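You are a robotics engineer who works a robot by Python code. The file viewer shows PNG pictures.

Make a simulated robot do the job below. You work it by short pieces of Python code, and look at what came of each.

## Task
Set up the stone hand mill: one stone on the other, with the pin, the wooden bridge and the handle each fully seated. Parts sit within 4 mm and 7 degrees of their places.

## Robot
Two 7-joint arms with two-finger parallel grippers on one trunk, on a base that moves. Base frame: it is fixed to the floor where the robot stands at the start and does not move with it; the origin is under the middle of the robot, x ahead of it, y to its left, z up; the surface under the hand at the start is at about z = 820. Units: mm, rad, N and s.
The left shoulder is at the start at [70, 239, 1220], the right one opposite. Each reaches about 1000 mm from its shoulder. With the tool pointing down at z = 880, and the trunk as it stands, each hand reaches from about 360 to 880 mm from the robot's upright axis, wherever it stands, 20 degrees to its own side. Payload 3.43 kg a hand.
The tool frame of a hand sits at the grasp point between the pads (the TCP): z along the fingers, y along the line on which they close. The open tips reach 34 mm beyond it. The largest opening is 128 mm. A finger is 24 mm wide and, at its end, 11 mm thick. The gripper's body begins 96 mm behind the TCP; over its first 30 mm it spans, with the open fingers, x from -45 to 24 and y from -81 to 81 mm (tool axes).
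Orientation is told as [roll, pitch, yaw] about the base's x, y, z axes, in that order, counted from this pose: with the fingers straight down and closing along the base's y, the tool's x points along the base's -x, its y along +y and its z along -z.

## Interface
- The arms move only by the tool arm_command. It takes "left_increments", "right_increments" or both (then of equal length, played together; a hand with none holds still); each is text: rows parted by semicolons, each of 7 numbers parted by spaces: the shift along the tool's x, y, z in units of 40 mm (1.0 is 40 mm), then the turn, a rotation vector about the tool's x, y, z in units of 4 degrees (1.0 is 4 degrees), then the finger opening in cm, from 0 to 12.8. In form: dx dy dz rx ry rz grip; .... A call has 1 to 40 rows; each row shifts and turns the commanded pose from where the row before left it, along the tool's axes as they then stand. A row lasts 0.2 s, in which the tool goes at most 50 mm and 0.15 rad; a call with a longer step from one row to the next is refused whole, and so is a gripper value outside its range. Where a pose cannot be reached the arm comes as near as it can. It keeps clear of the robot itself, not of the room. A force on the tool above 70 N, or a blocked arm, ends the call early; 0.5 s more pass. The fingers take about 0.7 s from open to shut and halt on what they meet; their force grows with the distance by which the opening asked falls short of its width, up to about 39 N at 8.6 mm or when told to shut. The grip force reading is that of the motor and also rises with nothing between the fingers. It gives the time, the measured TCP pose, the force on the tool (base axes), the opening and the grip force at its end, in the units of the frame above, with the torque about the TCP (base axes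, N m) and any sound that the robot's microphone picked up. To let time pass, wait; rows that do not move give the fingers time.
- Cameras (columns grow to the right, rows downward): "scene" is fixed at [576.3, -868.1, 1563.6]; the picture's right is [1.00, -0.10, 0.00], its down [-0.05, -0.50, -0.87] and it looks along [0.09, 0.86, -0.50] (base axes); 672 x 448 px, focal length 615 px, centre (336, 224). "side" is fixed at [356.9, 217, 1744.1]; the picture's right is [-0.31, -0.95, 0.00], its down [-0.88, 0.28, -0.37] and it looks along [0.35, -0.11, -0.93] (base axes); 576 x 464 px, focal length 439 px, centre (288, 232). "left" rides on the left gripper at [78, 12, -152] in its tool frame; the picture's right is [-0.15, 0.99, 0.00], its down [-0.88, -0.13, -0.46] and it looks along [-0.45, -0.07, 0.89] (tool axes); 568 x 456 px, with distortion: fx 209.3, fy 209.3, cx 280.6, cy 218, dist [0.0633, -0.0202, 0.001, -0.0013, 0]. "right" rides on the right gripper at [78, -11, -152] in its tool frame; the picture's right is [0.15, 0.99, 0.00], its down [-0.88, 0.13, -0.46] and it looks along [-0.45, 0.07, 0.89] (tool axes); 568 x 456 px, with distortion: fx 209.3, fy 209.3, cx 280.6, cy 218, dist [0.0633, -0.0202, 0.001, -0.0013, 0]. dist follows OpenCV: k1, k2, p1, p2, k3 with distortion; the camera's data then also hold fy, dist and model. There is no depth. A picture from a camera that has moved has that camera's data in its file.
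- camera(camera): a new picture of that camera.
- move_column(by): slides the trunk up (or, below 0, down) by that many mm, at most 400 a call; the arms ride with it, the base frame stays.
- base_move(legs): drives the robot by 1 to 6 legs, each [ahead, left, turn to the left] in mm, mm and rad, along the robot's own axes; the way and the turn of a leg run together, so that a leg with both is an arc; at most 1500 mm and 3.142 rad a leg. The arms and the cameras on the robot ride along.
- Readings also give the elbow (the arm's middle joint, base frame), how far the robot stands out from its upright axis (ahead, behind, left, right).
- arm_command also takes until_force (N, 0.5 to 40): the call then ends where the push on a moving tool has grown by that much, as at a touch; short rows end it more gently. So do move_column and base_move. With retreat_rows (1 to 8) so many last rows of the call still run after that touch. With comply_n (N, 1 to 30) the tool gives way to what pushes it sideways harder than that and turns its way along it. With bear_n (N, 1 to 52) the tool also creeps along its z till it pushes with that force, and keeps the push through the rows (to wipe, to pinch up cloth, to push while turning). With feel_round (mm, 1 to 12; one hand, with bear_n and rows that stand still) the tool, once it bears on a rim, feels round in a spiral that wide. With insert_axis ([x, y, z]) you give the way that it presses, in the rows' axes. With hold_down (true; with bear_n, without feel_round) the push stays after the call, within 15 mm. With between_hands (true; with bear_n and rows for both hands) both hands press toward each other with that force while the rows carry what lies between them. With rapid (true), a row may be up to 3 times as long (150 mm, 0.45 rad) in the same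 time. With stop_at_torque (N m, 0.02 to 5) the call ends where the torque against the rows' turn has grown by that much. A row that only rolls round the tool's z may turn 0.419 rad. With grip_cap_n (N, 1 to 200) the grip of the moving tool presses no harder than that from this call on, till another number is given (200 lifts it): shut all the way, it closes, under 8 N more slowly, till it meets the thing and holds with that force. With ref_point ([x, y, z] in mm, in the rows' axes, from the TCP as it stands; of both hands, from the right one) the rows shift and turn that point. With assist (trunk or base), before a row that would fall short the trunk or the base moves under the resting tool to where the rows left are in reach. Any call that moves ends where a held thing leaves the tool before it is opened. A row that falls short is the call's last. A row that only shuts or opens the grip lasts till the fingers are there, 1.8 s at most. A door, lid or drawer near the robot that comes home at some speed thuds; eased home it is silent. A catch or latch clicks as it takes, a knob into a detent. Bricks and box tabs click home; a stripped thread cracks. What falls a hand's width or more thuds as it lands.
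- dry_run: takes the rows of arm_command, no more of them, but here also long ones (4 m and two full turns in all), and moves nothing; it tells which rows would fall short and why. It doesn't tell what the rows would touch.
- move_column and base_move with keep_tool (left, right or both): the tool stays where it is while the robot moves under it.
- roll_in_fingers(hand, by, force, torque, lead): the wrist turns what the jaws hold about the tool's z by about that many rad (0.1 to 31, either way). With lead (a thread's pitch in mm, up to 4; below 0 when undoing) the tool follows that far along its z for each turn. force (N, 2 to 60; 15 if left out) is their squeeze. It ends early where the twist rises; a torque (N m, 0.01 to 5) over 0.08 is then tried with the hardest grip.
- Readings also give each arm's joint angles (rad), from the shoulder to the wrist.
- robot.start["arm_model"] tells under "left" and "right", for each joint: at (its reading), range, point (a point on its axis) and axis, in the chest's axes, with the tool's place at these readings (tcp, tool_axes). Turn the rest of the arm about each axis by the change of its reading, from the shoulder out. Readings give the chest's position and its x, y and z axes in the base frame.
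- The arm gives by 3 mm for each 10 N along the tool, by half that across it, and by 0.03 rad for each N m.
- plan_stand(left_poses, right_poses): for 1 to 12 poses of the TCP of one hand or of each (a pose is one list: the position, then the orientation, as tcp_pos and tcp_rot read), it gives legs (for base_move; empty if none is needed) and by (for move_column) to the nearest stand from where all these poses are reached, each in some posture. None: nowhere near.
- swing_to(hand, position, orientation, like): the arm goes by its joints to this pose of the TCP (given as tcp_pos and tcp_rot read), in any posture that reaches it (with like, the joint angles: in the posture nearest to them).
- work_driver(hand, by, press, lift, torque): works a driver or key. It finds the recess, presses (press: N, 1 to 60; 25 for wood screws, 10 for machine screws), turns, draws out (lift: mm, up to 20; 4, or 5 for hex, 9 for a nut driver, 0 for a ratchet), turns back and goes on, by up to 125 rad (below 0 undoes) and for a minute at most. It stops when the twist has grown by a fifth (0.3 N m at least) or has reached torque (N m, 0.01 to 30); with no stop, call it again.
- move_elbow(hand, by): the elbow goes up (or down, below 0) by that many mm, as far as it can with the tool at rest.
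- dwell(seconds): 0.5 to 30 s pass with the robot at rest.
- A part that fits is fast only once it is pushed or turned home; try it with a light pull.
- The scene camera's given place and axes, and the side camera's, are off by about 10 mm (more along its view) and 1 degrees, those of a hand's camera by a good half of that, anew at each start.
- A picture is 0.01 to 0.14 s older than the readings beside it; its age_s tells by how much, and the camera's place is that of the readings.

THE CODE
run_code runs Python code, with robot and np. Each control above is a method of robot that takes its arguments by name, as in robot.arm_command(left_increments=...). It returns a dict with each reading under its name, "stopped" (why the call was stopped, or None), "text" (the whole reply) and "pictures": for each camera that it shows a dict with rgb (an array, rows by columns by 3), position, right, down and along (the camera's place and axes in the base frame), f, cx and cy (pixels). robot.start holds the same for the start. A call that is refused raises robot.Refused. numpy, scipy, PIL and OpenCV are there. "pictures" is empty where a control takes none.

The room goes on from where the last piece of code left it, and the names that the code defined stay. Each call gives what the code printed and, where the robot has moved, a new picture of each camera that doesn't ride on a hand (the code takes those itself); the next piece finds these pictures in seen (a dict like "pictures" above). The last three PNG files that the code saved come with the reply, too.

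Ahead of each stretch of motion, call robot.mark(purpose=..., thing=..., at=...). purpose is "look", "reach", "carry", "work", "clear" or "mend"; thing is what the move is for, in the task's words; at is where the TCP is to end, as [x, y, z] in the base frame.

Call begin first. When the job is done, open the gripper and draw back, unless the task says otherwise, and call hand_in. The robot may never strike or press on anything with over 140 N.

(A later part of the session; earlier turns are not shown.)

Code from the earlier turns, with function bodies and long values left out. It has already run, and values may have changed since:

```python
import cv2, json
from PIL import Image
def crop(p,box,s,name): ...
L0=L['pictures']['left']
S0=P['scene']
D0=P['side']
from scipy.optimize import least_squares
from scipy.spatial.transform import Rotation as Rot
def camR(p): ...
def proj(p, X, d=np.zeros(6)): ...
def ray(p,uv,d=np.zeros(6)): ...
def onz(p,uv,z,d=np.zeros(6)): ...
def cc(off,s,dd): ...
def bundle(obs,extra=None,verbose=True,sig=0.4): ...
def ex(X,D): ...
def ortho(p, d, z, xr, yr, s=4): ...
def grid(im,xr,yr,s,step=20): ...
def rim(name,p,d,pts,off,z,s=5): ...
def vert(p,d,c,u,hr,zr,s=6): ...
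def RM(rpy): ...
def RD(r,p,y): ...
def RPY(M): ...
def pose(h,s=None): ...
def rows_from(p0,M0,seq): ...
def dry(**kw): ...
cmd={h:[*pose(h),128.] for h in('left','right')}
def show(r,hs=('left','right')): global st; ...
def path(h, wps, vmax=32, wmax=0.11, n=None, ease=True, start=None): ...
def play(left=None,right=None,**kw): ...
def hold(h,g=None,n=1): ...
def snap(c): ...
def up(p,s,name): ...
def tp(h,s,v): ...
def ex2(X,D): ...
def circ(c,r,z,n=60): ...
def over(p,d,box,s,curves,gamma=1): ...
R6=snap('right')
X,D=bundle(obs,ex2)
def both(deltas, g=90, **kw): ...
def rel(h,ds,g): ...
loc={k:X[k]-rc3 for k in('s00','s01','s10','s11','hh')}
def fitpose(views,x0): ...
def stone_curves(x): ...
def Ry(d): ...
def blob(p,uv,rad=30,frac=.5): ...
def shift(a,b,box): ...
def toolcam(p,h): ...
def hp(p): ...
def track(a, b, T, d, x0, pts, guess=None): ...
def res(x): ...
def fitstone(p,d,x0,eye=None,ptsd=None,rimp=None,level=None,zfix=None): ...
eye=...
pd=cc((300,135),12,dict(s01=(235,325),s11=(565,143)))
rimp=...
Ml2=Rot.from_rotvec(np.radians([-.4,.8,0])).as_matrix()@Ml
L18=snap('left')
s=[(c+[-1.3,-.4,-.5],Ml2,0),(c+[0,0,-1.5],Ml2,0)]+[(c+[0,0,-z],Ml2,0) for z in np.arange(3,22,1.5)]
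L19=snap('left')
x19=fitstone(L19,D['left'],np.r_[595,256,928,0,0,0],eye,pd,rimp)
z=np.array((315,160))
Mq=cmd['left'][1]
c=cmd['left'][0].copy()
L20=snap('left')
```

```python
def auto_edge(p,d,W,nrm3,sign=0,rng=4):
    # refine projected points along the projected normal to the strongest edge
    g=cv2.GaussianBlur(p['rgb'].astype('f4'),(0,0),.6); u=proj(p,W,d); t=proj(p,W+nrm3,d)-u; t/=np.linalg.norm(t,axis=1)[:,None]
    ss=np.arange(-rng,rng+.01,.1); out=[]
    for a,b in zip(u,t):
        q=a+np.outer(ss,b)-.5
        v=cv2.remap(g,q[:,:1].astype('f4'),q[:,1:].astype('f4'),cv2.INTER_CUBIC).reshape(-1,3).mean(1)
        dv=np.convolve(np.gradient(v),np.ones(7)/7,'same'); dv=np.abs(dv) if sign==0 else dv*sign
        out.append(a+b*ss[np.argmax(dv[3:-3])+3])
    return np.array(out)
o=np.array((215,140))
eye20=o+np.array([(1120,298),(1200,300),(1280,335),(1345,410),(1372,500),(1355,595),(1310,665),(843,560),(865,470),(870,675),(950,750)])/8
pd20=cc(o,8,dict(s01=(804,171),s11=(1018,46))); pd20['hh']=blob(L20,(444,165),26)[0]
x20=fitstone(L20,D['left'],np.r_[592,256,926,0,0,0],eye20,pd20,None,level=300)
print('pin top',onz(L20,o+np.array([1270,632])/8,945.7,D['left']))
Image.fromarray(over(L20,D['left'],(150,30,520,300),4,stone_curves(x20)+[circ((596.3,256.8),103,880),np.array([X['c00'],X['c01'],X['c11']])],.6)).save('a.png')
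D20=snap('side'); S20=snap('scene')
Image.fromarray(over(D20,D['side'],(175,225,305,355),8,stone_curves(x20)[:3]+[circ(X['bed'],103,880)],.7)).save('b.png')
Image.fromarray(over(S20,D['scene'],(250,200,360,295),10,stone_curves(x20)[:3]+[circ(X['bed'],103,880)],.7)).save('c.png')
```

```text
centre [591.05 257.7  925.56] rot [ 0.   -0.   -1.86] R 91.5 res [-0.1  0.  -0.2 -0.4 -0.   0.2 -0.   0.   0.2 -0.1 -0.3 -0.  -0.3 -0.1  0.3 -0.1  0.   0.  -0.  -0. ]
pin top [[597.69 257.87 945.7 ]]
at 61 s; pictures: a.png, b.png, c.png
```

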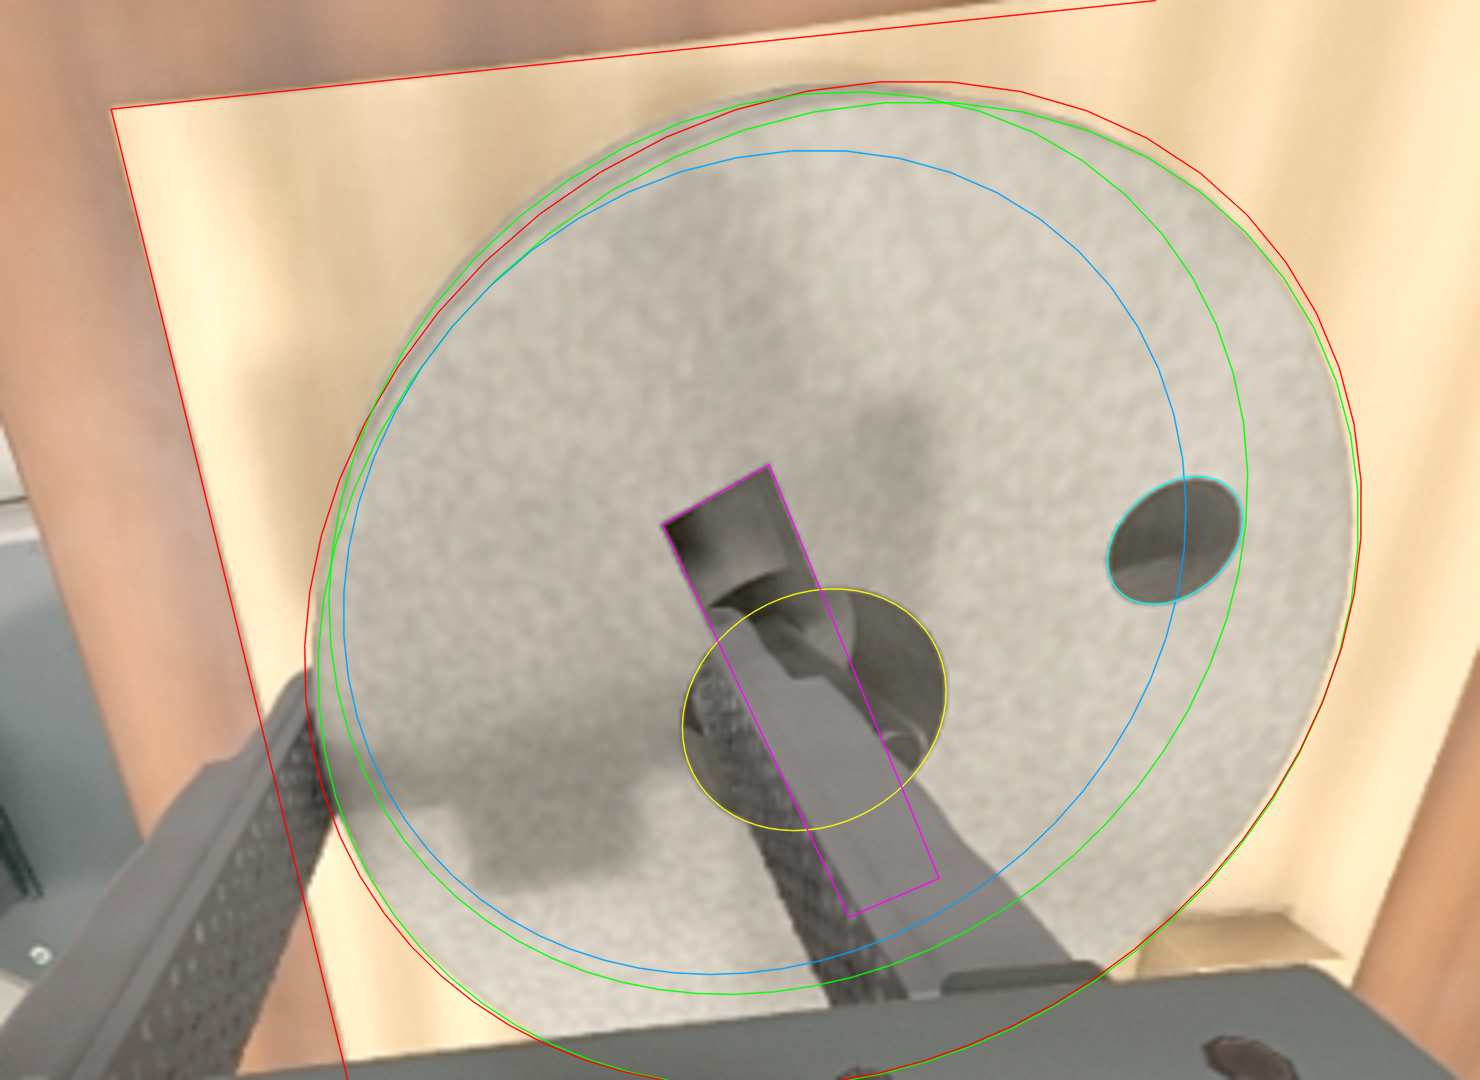

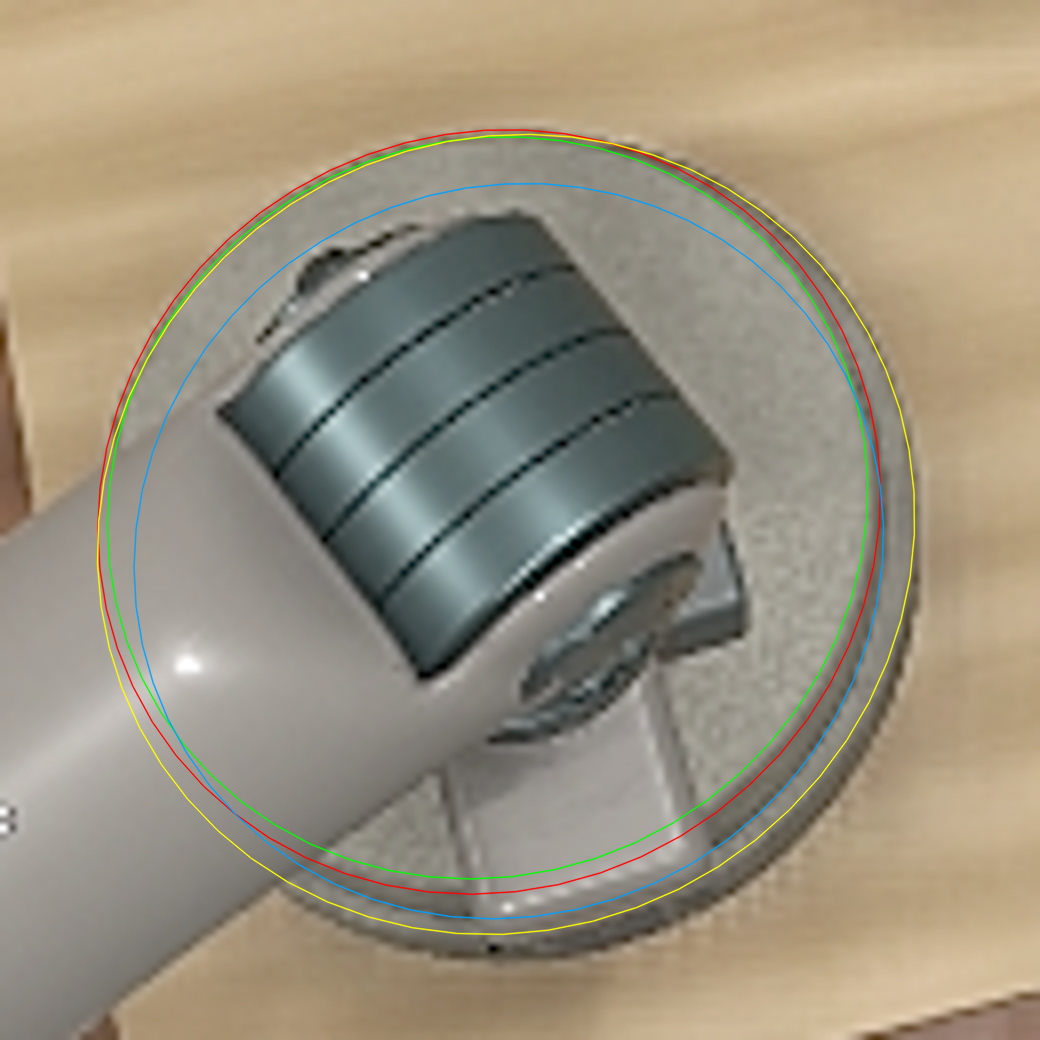

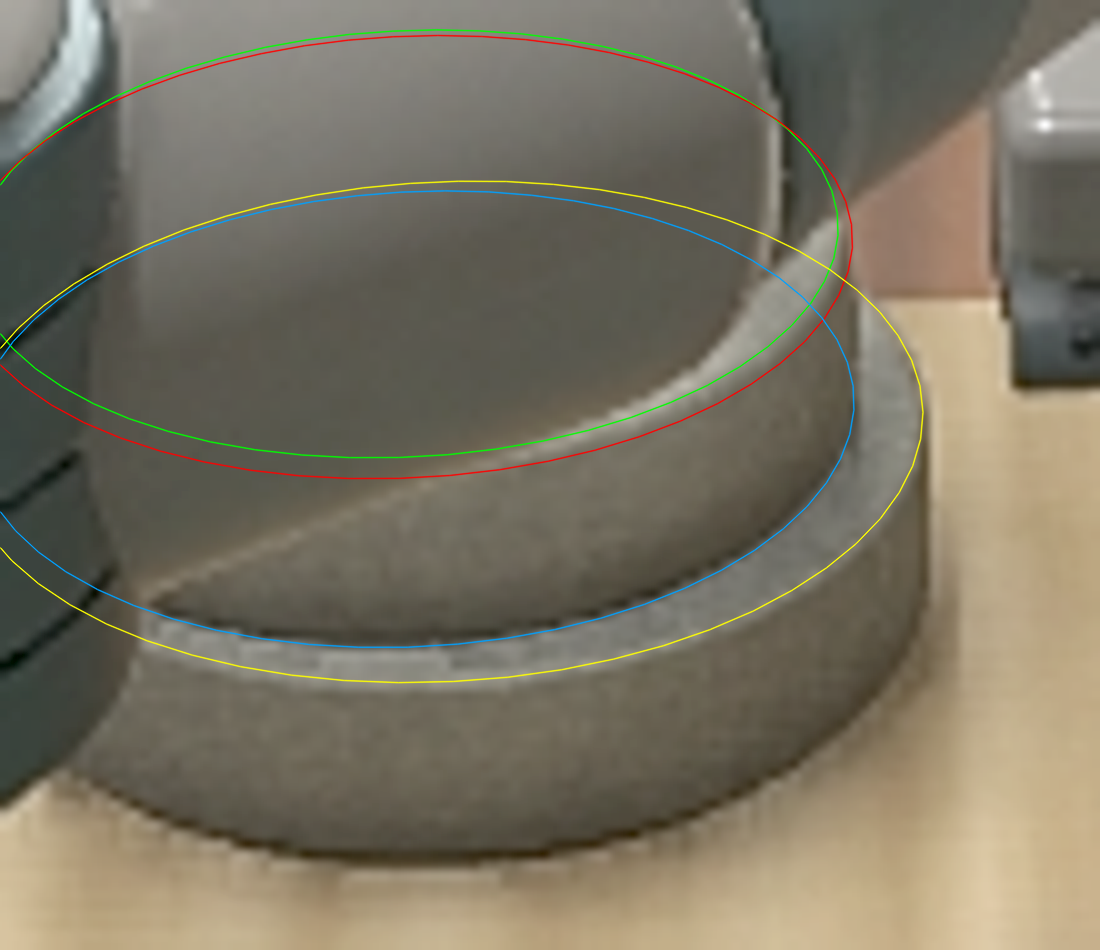

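```python
robot.mark(purpose='work',thing='upper stone',at=[540,257,941])
c=cmd['left'][0].copy()
s=[(c+[-1.5,0,3],Mq,78.5),(c+[-2.5,0,9],Mq,78.5),(c+[-2.5,0,16],Mq,78.5),(c+[-2.5,0,21],Mq,75.4)]+[(c+[x_,0,22],Mq,75.4) for x_ in(-1,.5,2,3.2,4)]
r=play(left=s)
L21=snap('left')
def refit(p,d,x,verbose=True):
    T=lambda W,x:Rot.from_rotvec(x[3:]).apply(W)+x[:3]
    for it in range(2):
        a=np.radians(np.r_[np.arange(-70,111,10)]); n=np.c_[np.cos(a),np.sin(a),0*a]; n=n[(a>np.radians(-45))]
        rimp=auto_edge(p,d,T(n*92+[0,0,-1.5],x),n,rng=4)
        a=np.radians(np.arange(0,360,20)); n=np.c_[np.cos(a),np.sin(a),0*a]
        hh=auto_edge(p,d,T(n*10.4+loc['hh'],x),n,sign=1,rng=6)
        a=np.radians(np.r_[-20,-5,10,25,40,55,70,80]); n=np.c_[np.cos(a),np.sin(a),0*a]
        ey=auto_edge(p,d,T(n*24.1,x),n,sign=1,rng=6)
        def res(y):
            xx=np.r_[y[:3],0,0,y[3]]; out=[]
            out+=list(np.linalg.norm(onz(p,ey,y[2],d)[:,:2]-y[:2],axis=1)-24.1)
            out+=list(np.linalg.norm(onz(p,hh,y[2],d)[:,:2]-T(loc['hh'],xx)[:2],axis=1)-y[4])
            out+=list(.5*(np.linalg.norm(onz(p,rimp,y[2]-1.5,d)[:,:2]-y[:2],axis=1)-92.1))
            return out+[(y[4]-10.4)*3]
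        s=least_squares(res,np.r_[x[:3],x[5],10.4],loss='cauchy',f_scale=.4); x=np.r_[s.x[:3],0,0,s.x[3]]
    if verbose: print('stone',x[:3],np.degrees(x[5]).round(1),'med res',np.median(np.abs(s.fun)).round(2))
    return x
refit(L20,D['left'],x20)
x21=refit(L21,D['left'],x20+[2.5,0,0,0,0,0])
Image.fromarray(over(L21,D['left'],(150,30,520,300),4,[stone_curves(x21)[i] for i in(0,3,4,5)]+[circ((596.7,257.2),103.5,880),np.array([X['c00'],X['c01'],X['c11']])],.6)).save('a.png')
```

```text
left [537.8 257.2 941.5] [  1.89   2.35 -90.47] F [-11.4, 0.1, -2.6] T [0.02, 0.35, -0.12] w 76.5 5.4 | cmd [541.  257.8 940.1]
  > left joints allow a turn about the tool's z of: [2.618, -3.491]
t 62.6 base [-1.9, 2.9, -0.001] chest [4.7, 2.4, 1241.7]
stone [591.51 257.64 924.59] -2.4 med res 0.1
stone [596.58 257.24 924.29] -1.6 med res 0.08
at 63 s; pictures: scene, side, a.png
```

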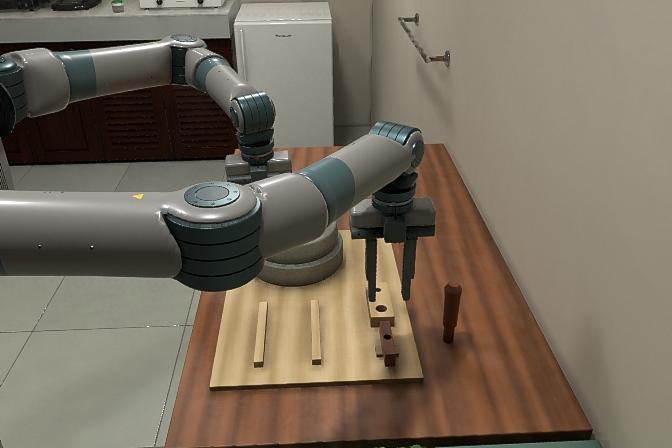

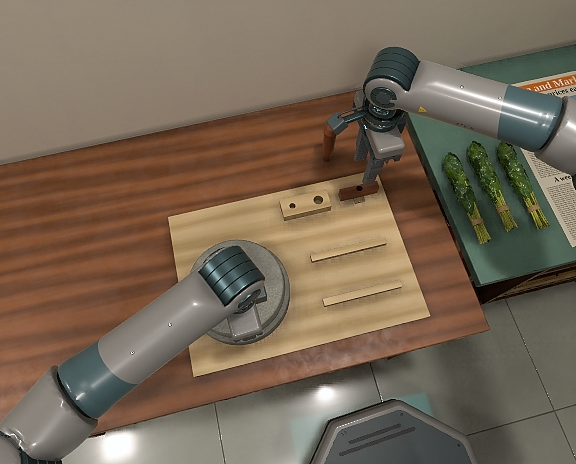

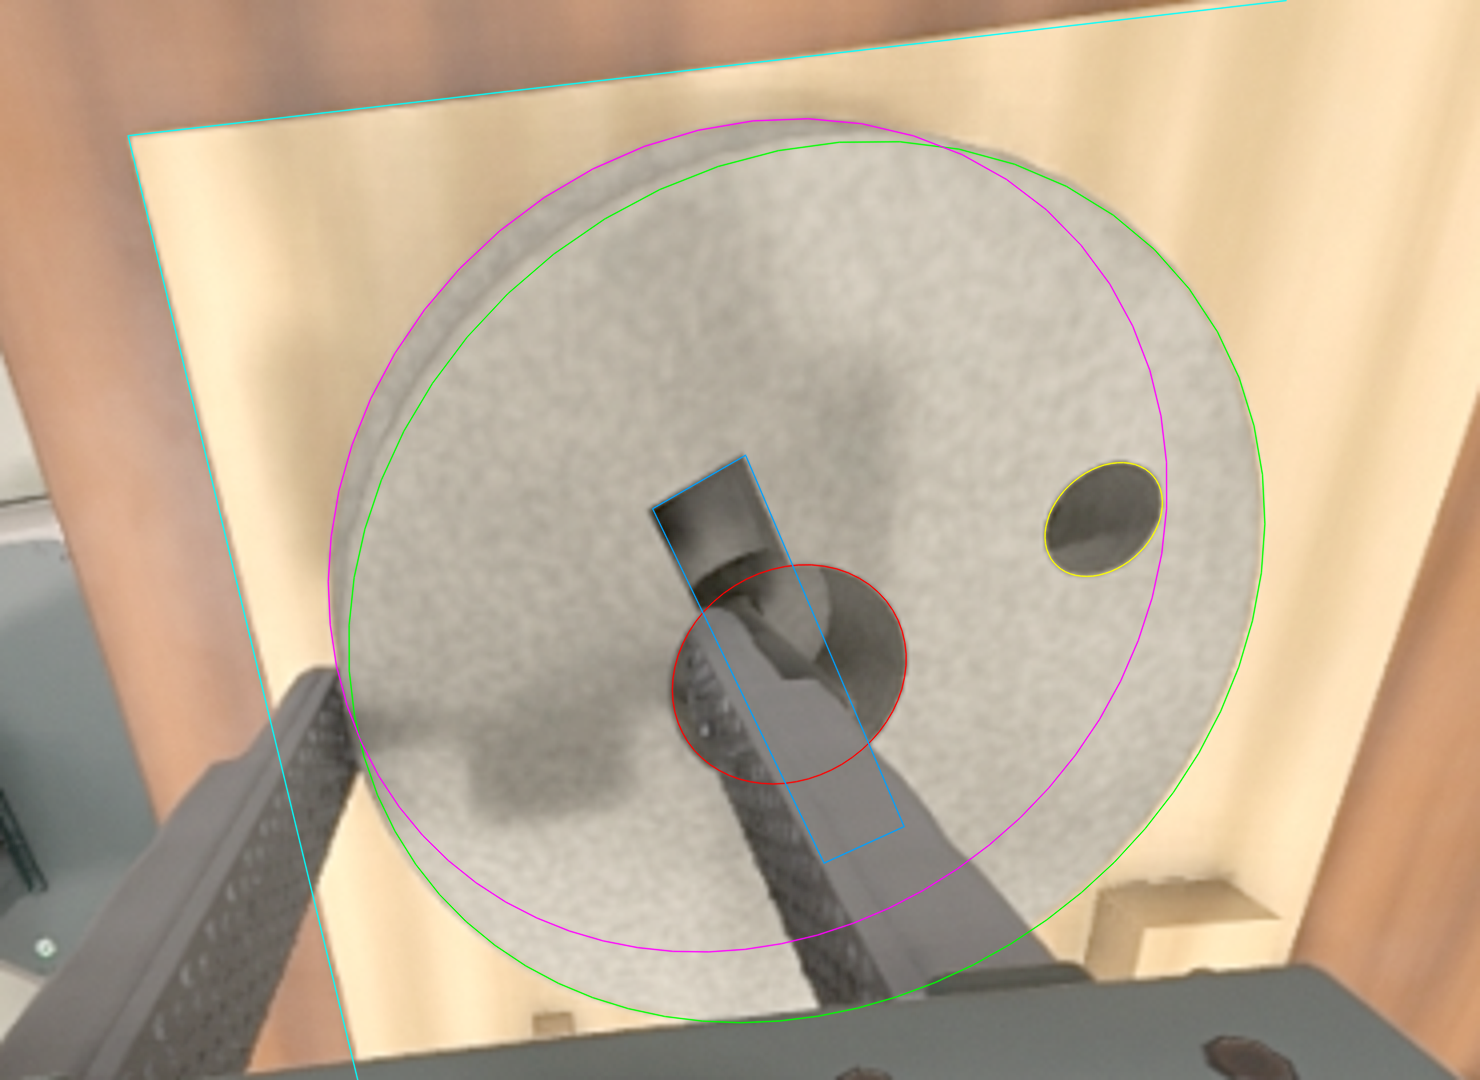

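```python
robot.mark(purpose='clear',thing='upper stone',at=[537,262,1005])
c=cmd['left'][0].copy()
s=[(c+[-3,0,0],Mq,78.6),(c+[-3,0,3],Mq,78.6),(c+[-3,0,10],Mq,78.6),(c+[-3.3,0,20],Mq,78.6),(c+[-4,0,32],Mq,78.6),(c+[-5,0,45],Mq,78.6),(c+[-6,2,56],Mq,78.6),(c+[-7,6,63],Mq,78.6)]
r=play(left=s)
L22=snap('left'); x22=refit(L22,D['left'],x21)
Image.fromarray(over(L22,D['left'],(220,70,470,280),6,[stone_curves(x22)[i] for i in(0,3,4,5)]+[circ((596.7,257.2),103.5,880),circ(x22,5.8,945.7),circ(x22,6.5,881.9)],.6)).save('a.png')
```

```text
left [ 533.   265.5 1003.4] [  2.35   2.81 -90.24] F [-0.3, -0.4, -0.3] T [0.02, 0.01, 0.01] w 78.9 0.1 | cmd [ 534.   263.8 1003.1]
  > left joints allow a turn about the tool's z of: [2.618, -3.316]
t 65.4 base [-1.8, 2.9, -0.001] chest [5.5, 0.6, 1242.5]
stone [597.05 258.64 924.6 ] -1.6 med res 0.12
at 65 s; pictures: scene, side, a.png
```

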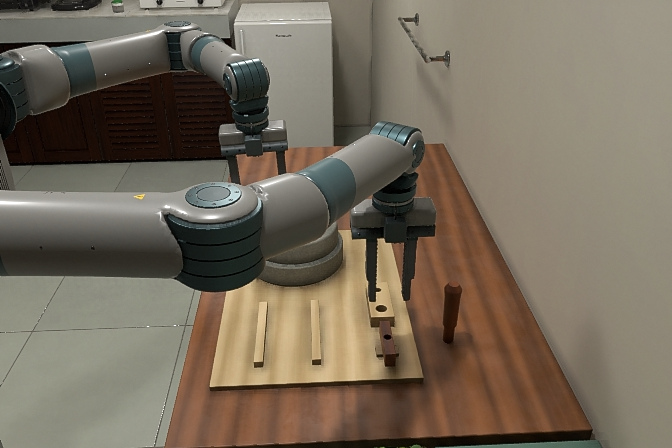

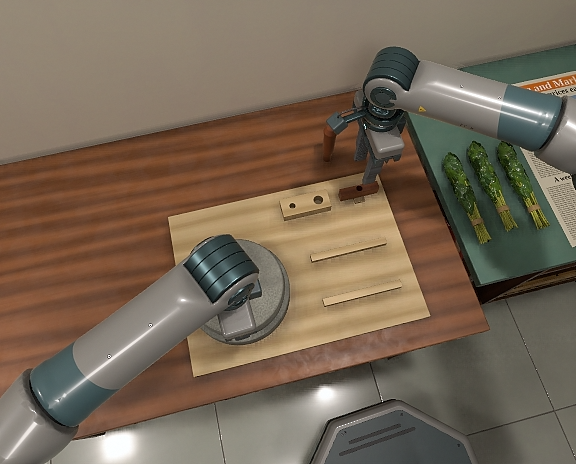

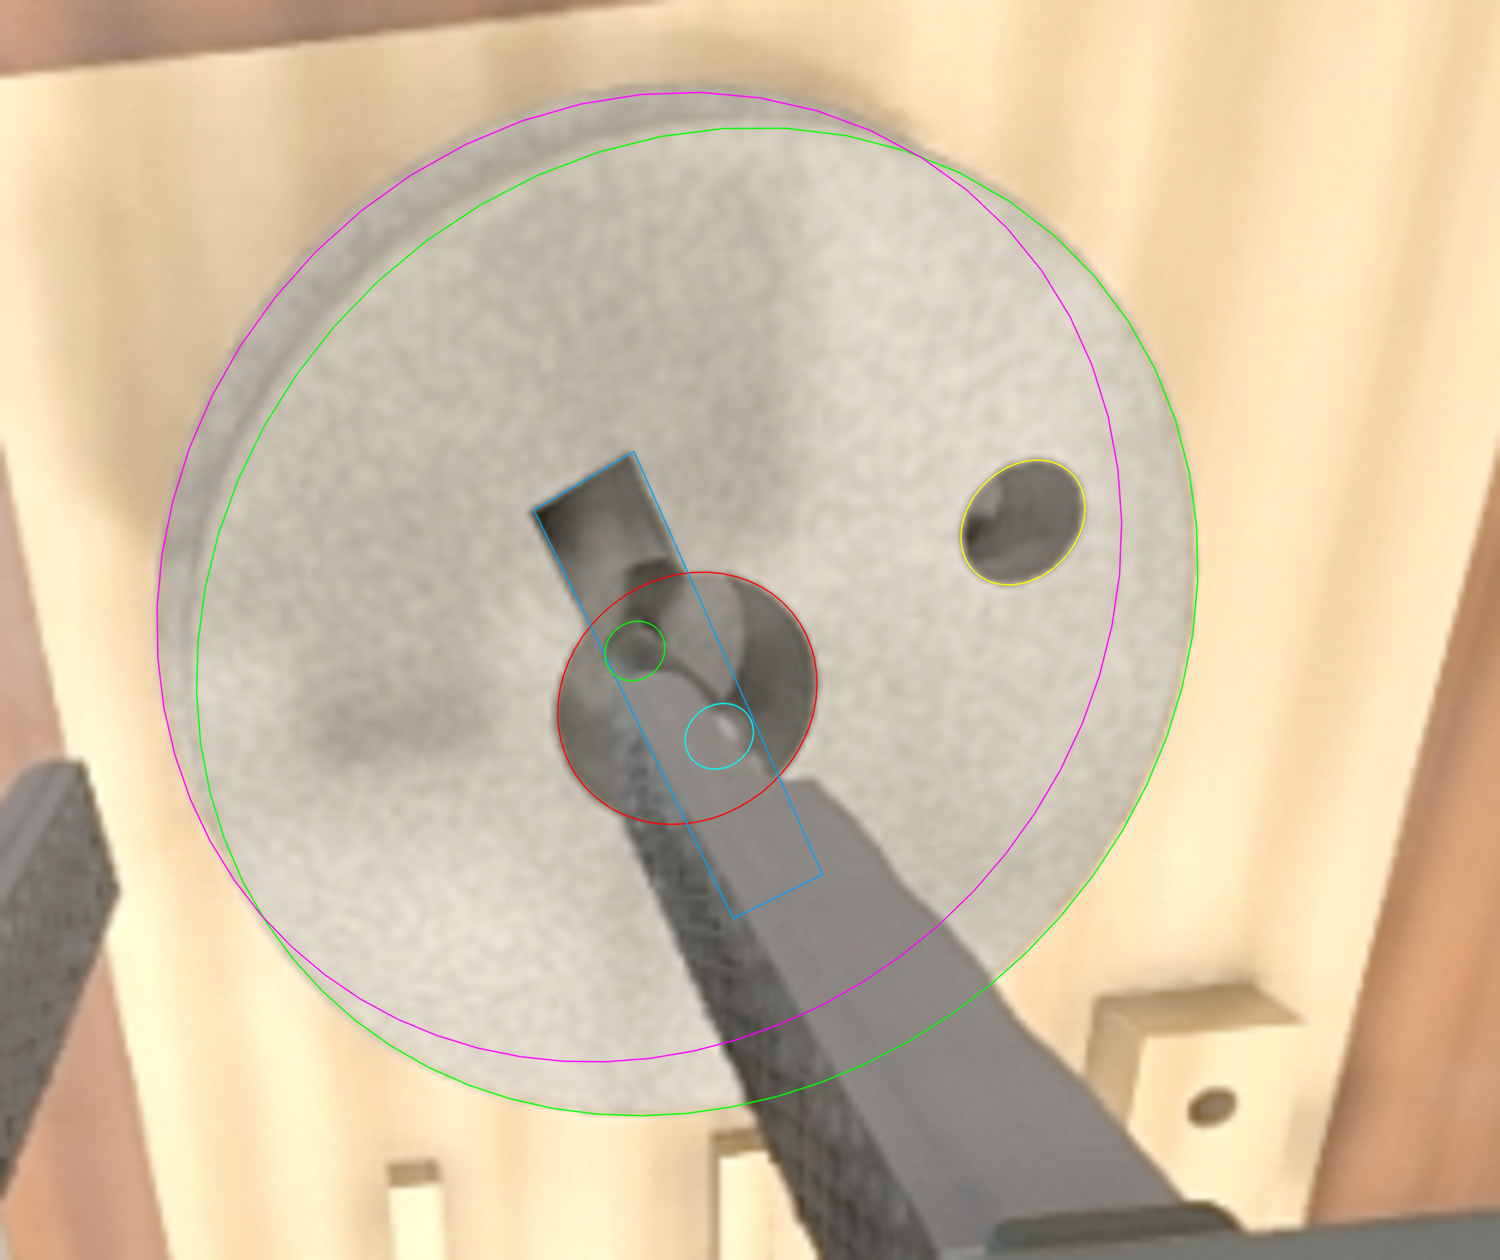

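```python
def depth(p,d,top,bot,z):
    a=onz(p,top,z,d)[0]; zs=np.arange(z-50,z,.1); e=[np.linalg.norm(onz(p,bot,q,d)[0][:2]-a[:2]) for q in zs]; return a,z-zs[np.argmin(e)],min(e)
o=np.array((180,0))
print(depth(R6,D['right'],o+np.array((598,95))/6,o+np.array((609,133))/6,890.8),depth(R6,D['right'],o+np.array((750,45))/6,o+np.array((742,95))/6,890.8))
o=np.array((385,120))
print(onz(R6,o+np.array([(790,250),(980,290),(455,1172),(300,1140)])/12,867.6,D['right']))
print(depth(R6,D['right'],o+np.array((790,250))/12,o+np.array((592,220))/12,867.6),depth(R6,D['right'],o+np.array((300,1140))/12,o+np.array((168,1035))/12,867.6))
o=np.array((200,190))
print('scene slot',depth(S0,D['scene'],np.array((225,270))+np.array((568,242))/10,np.array((225,270))+np.array((577,305))/10,890.8))
R23=snap('right'); print(pose('right'))
Image.fromarray(over(R23,D['right'],(245,135,330,225),14,[],.6)).save('a.png')
print(proj(R23,X['bh'],D['right']))
```

```text
(array([547.08,  47.11, 890.8 ]), np.float64(12.499999999991473), np.float64(1.4544692002802084)) (array([564.85,  54.42, 890.8 ]), np.float64(14.89999999999202), np.float64(0.5301977857905605))
[[ 736.36  -15.81  867.6 ]
 [ 753.96  -16.63  867.6 ]
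 [ 749.26 -104.05  867.6 ]
 [ 732.4  -102.95  867.6 ]]
(array([736.36, -15.81, 867.6 ]), np.float64(25.799999999994498), np.float64(0.19530802717495305)) (array([ 732.4 , -102.95,  867.6 ]), np.float64(26.699999999994702), np.float64(0.21184143469974592))
scene slot (array([564.82,  54.37, 890.8 ]), np.float64(14.499999999991928), np.float64(0.9314006063418753))
(array([743.9, -59.7, 984.9]), array([[ 0.05,  1.  ,  0.  ],
       [ 1.  , -0.05,  0.  ],
       [ 0.  ,  0.  , -1.  ]]))
[[282.43 181.63]]
at 65 s; pictures: a.png
```

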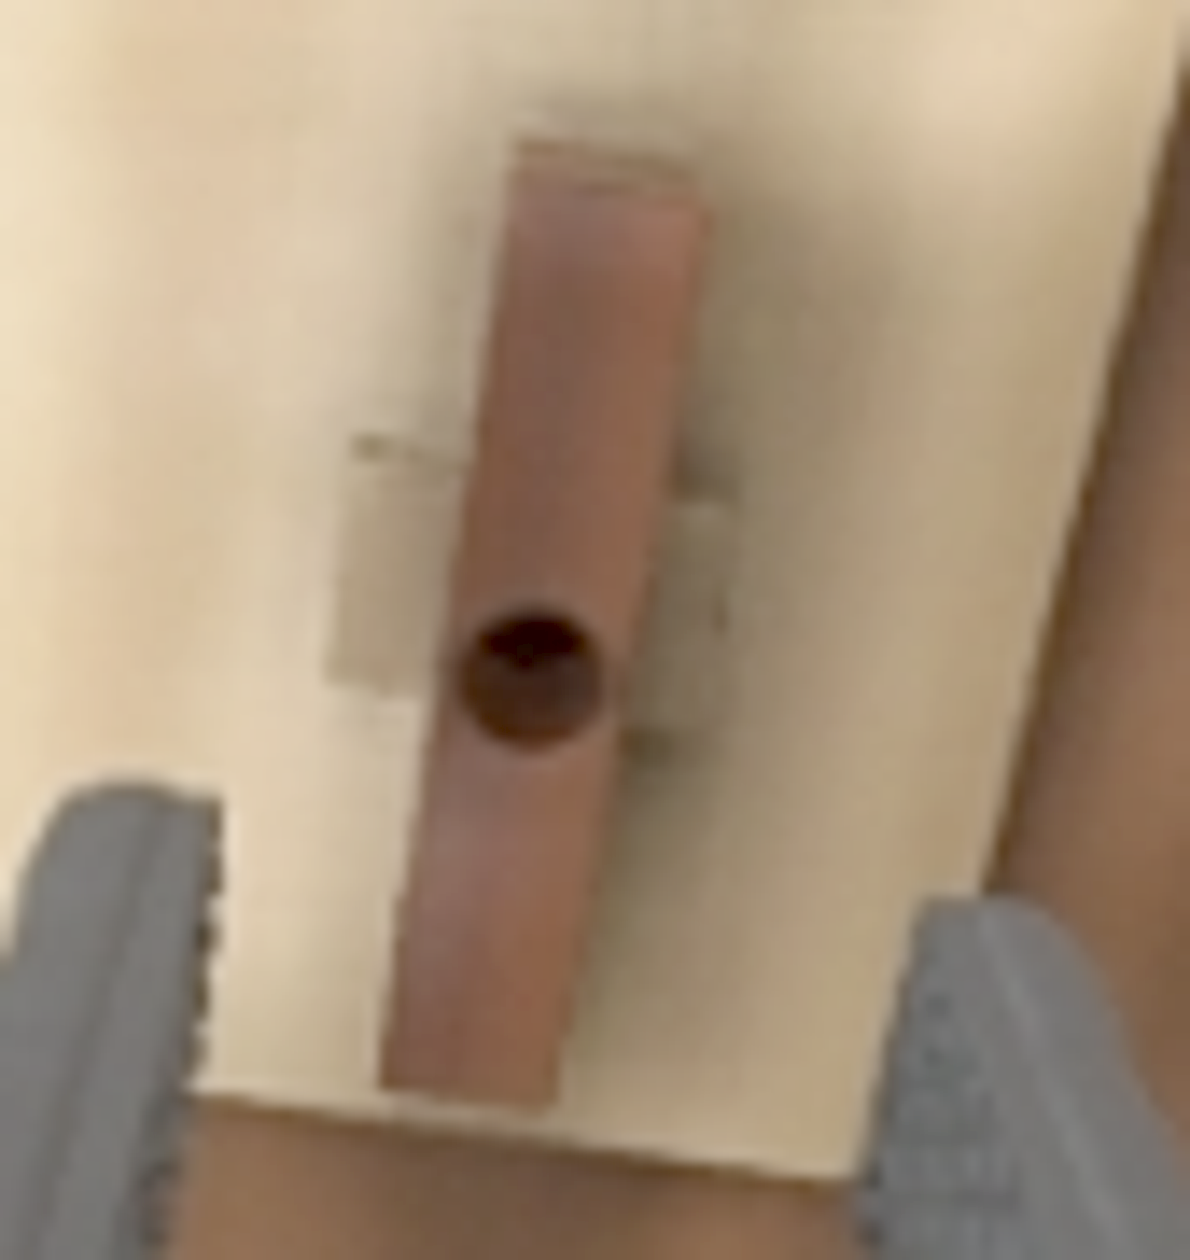

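```python
def tri(views):
    A=np.zeros((3,3));b=np.zeros(3);rs=[]
    for p,c,uv in views:
        o,v=ray(p,uv,D[c]); v=v[0]/np.linalg.norm(v[0]); Pm=np.eye(3)-np.outer(v,v); A+=Pm; b+=Pm@o; rs.append((o,Pm))
    W=np.linalg.solve(A,b); return W,[np.linalg.norm(Pm@(W-o)).round(1) for o,Pm in rs]
a=lambda *u:np.array((245,135))+np.array(u)/14; b=lambda *u:np.array((385,120))+np.array(u)/12
print(tri([(R23,'right',a(352,455)),(R6,'right',b(308,530))]),tri([(R23,'right',a(325,682)),(R6,'right',b(195,745))]))
Wb=onz(R23,[a(510,170),a(713,200),a(555,1112),a(378,1087),a(532,678)],867.6,D['right']); print(Wb)
print('yaw',np.degrees(np.arctan2(*(Wb[0]+Wb[1]-Wb[2]-Wb[3])[[0,1]]*[-1,1])))
s23=R23['st']; w=s23['right_gripper_width']/2
for v,uv in(((12,-w,34),a(221,800)),((12,w,34),a(918,900)),((-12,w,34),a(858,1180))):
    W=tp('right',s23,v); print(onz(R23,uv,W[2],D['right'])[0]-W)
crop(L0,(50,208,125,248),20,'a.png'); crop(D0,(330,170,390,215),22,'b.png'); crop(S0,(365,315,410,375),22,'c.png')
```

```text
(array([725.2 , -48.91, 838.72]), [np.float64(1.1), np.float64(1.1)]) (array([724.14, -72.53, 837.7 ]), [np.float64(1.3), np.float64(1.3)])
[[ 737.73  -17.68  867.6 ]
 [ 755.43  -18.4   867.6 ]
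 [ 751.25 -106.55  867.6 ]
 [ 733.38 -105.53  867.6 ]
 [ 744.29  -62.17  867.6 ]]
yaw -2.774134906855407
[-0.92 -0.38  0.  ]
[ 0.49 -0.45  0.  ]
[1.   2.51 0.  ]
at 65 s; pictures: a.png, b.png, c.png
```

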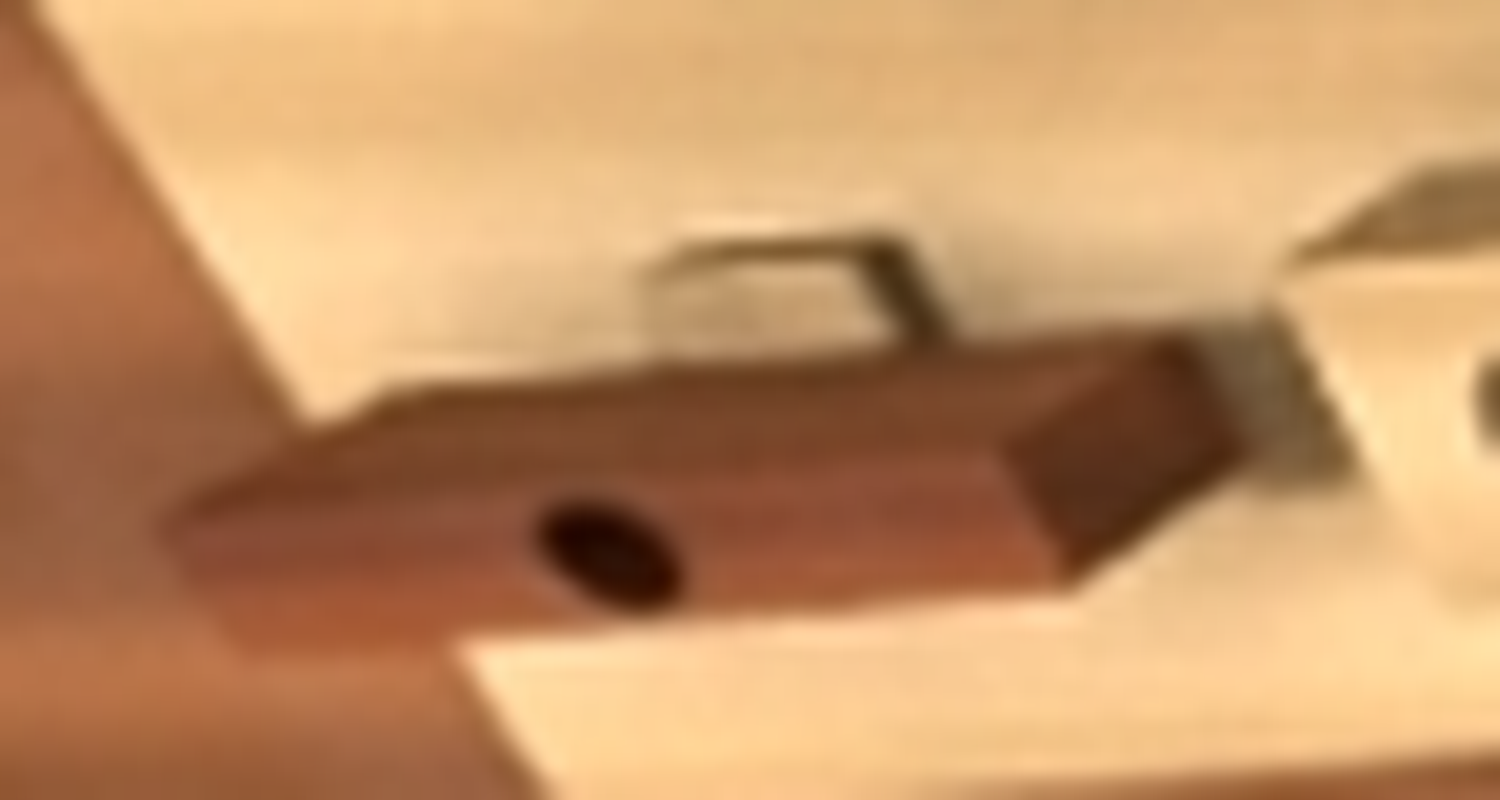

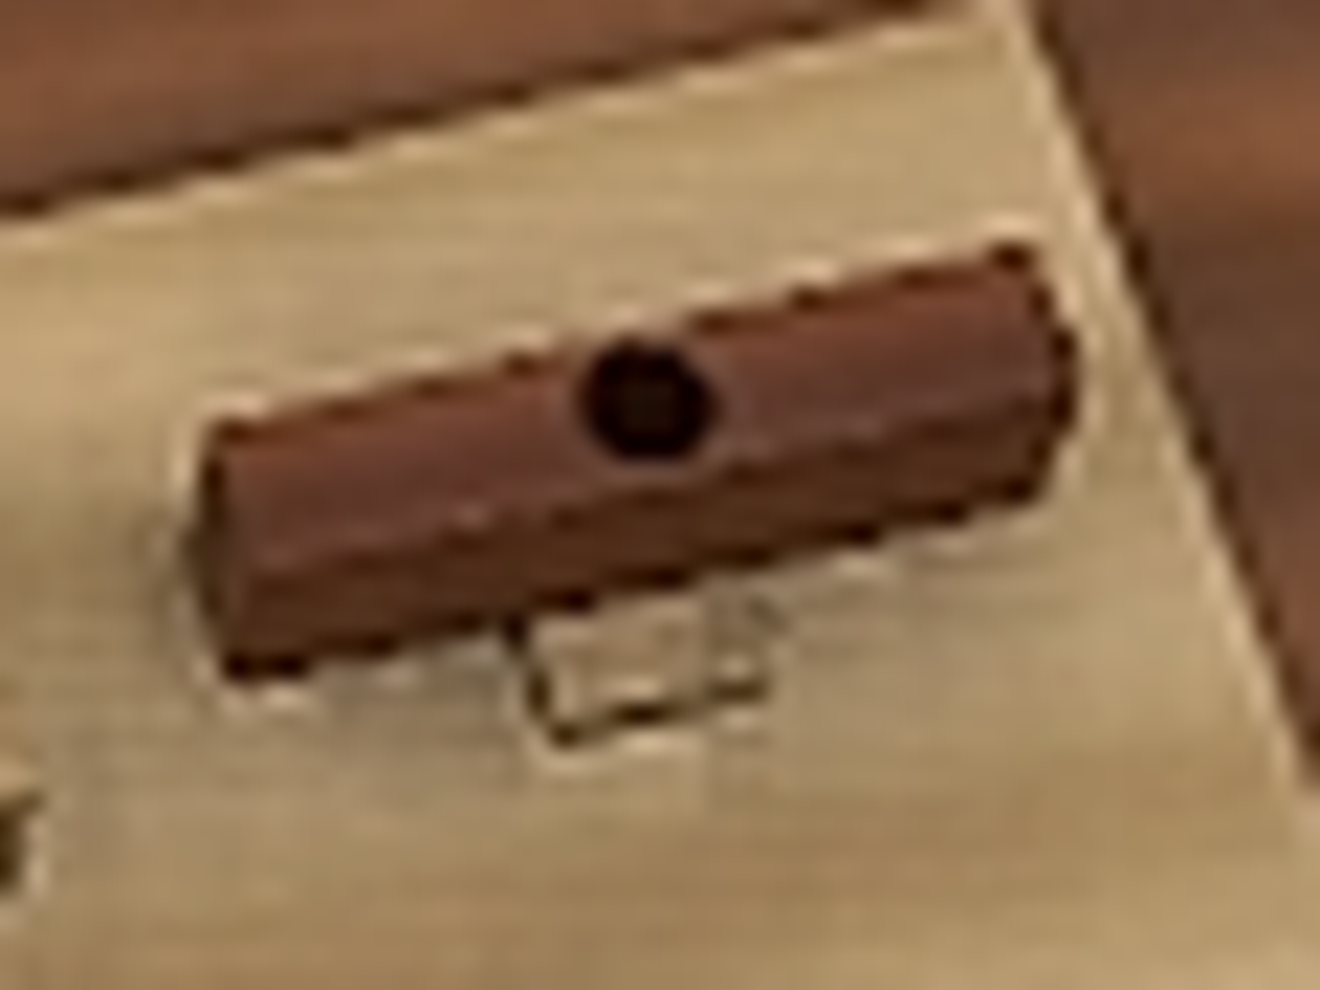

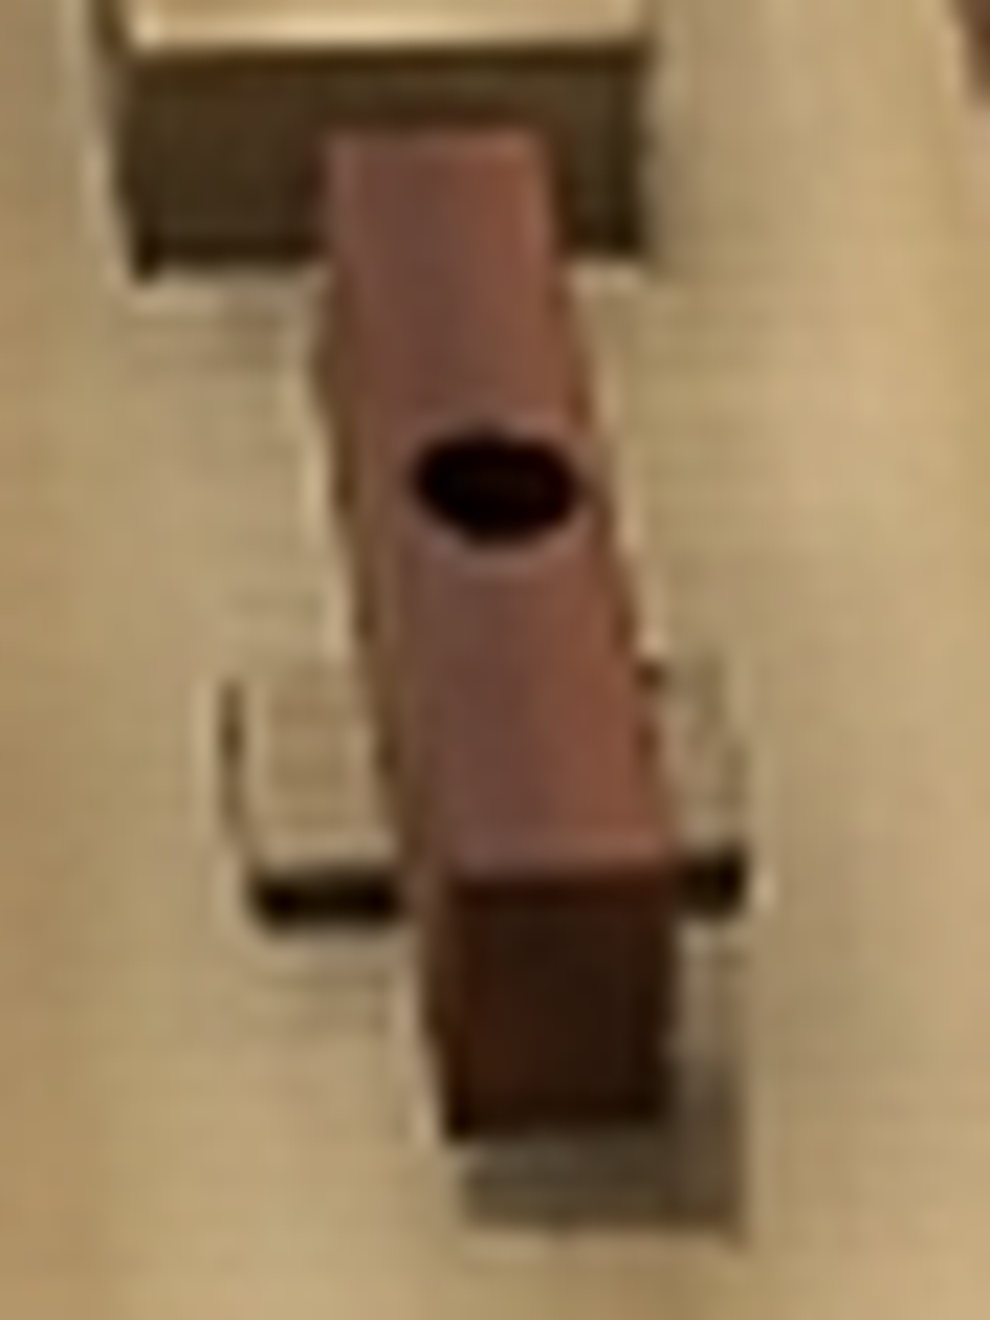

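```python
for h in('left','right'): cmd[h][0],cmd[h][1]=pose(h)
tb=np.array([744.2,-61.3,892.3]); Mb=RD(0,0,-92.8)
robot.mark(purpose='reach',thing='wooden bridge',at=tb.tolist())
sL=path('left',[((540,330,1040),RD(1,1,-80),90),((560,520,1080),RD(0,0,-55),110)],vmax=30); n=len(sL)
sR=path('right',[(tb,Mb,32)],n=n-2)
t=dry(left=sL,right=sR+[sR[-1]]*2)
r=play(left=sL,right=sR)
R24=snap('right'); Image.fromarray(over(R24,D['right'],(215,125,355,295),8,[],.6)).save('a.png')
D24=snap('side'); S24=snap('scene'); crop(D24,(175,225,305,355),9,'b.png')
```

```text
every row is in reach
left [ 560.3  519.5 1077.9] [ -0.17  -0.06 -54.83] F [-0.7, -0.3, -0.1] T [-0.02, 0.03, -0.02] w 109.9 0.1 | cmd [ 560.  520. 1080.]
right [741.9 -62.4 891.7] [ -0.06  -0.29 -92.88] F [0.3, 0.2, 0.5] T [0.0, -0.01, -0.02] w 31.9 0.0 | cmd [744.2 -61.3 892.3]
  > left joints allow a turn about the tool's z of: [2.443, -3.491]
  > right joints allow a turn about the tool's z of: [3.665, -2.269]
t 68.8 base [-1.8, 2.9, -0.001] chest [6.4, 2.5, 1241.3]
at 69 s; pictures: scene, side, a.png, b.png
```

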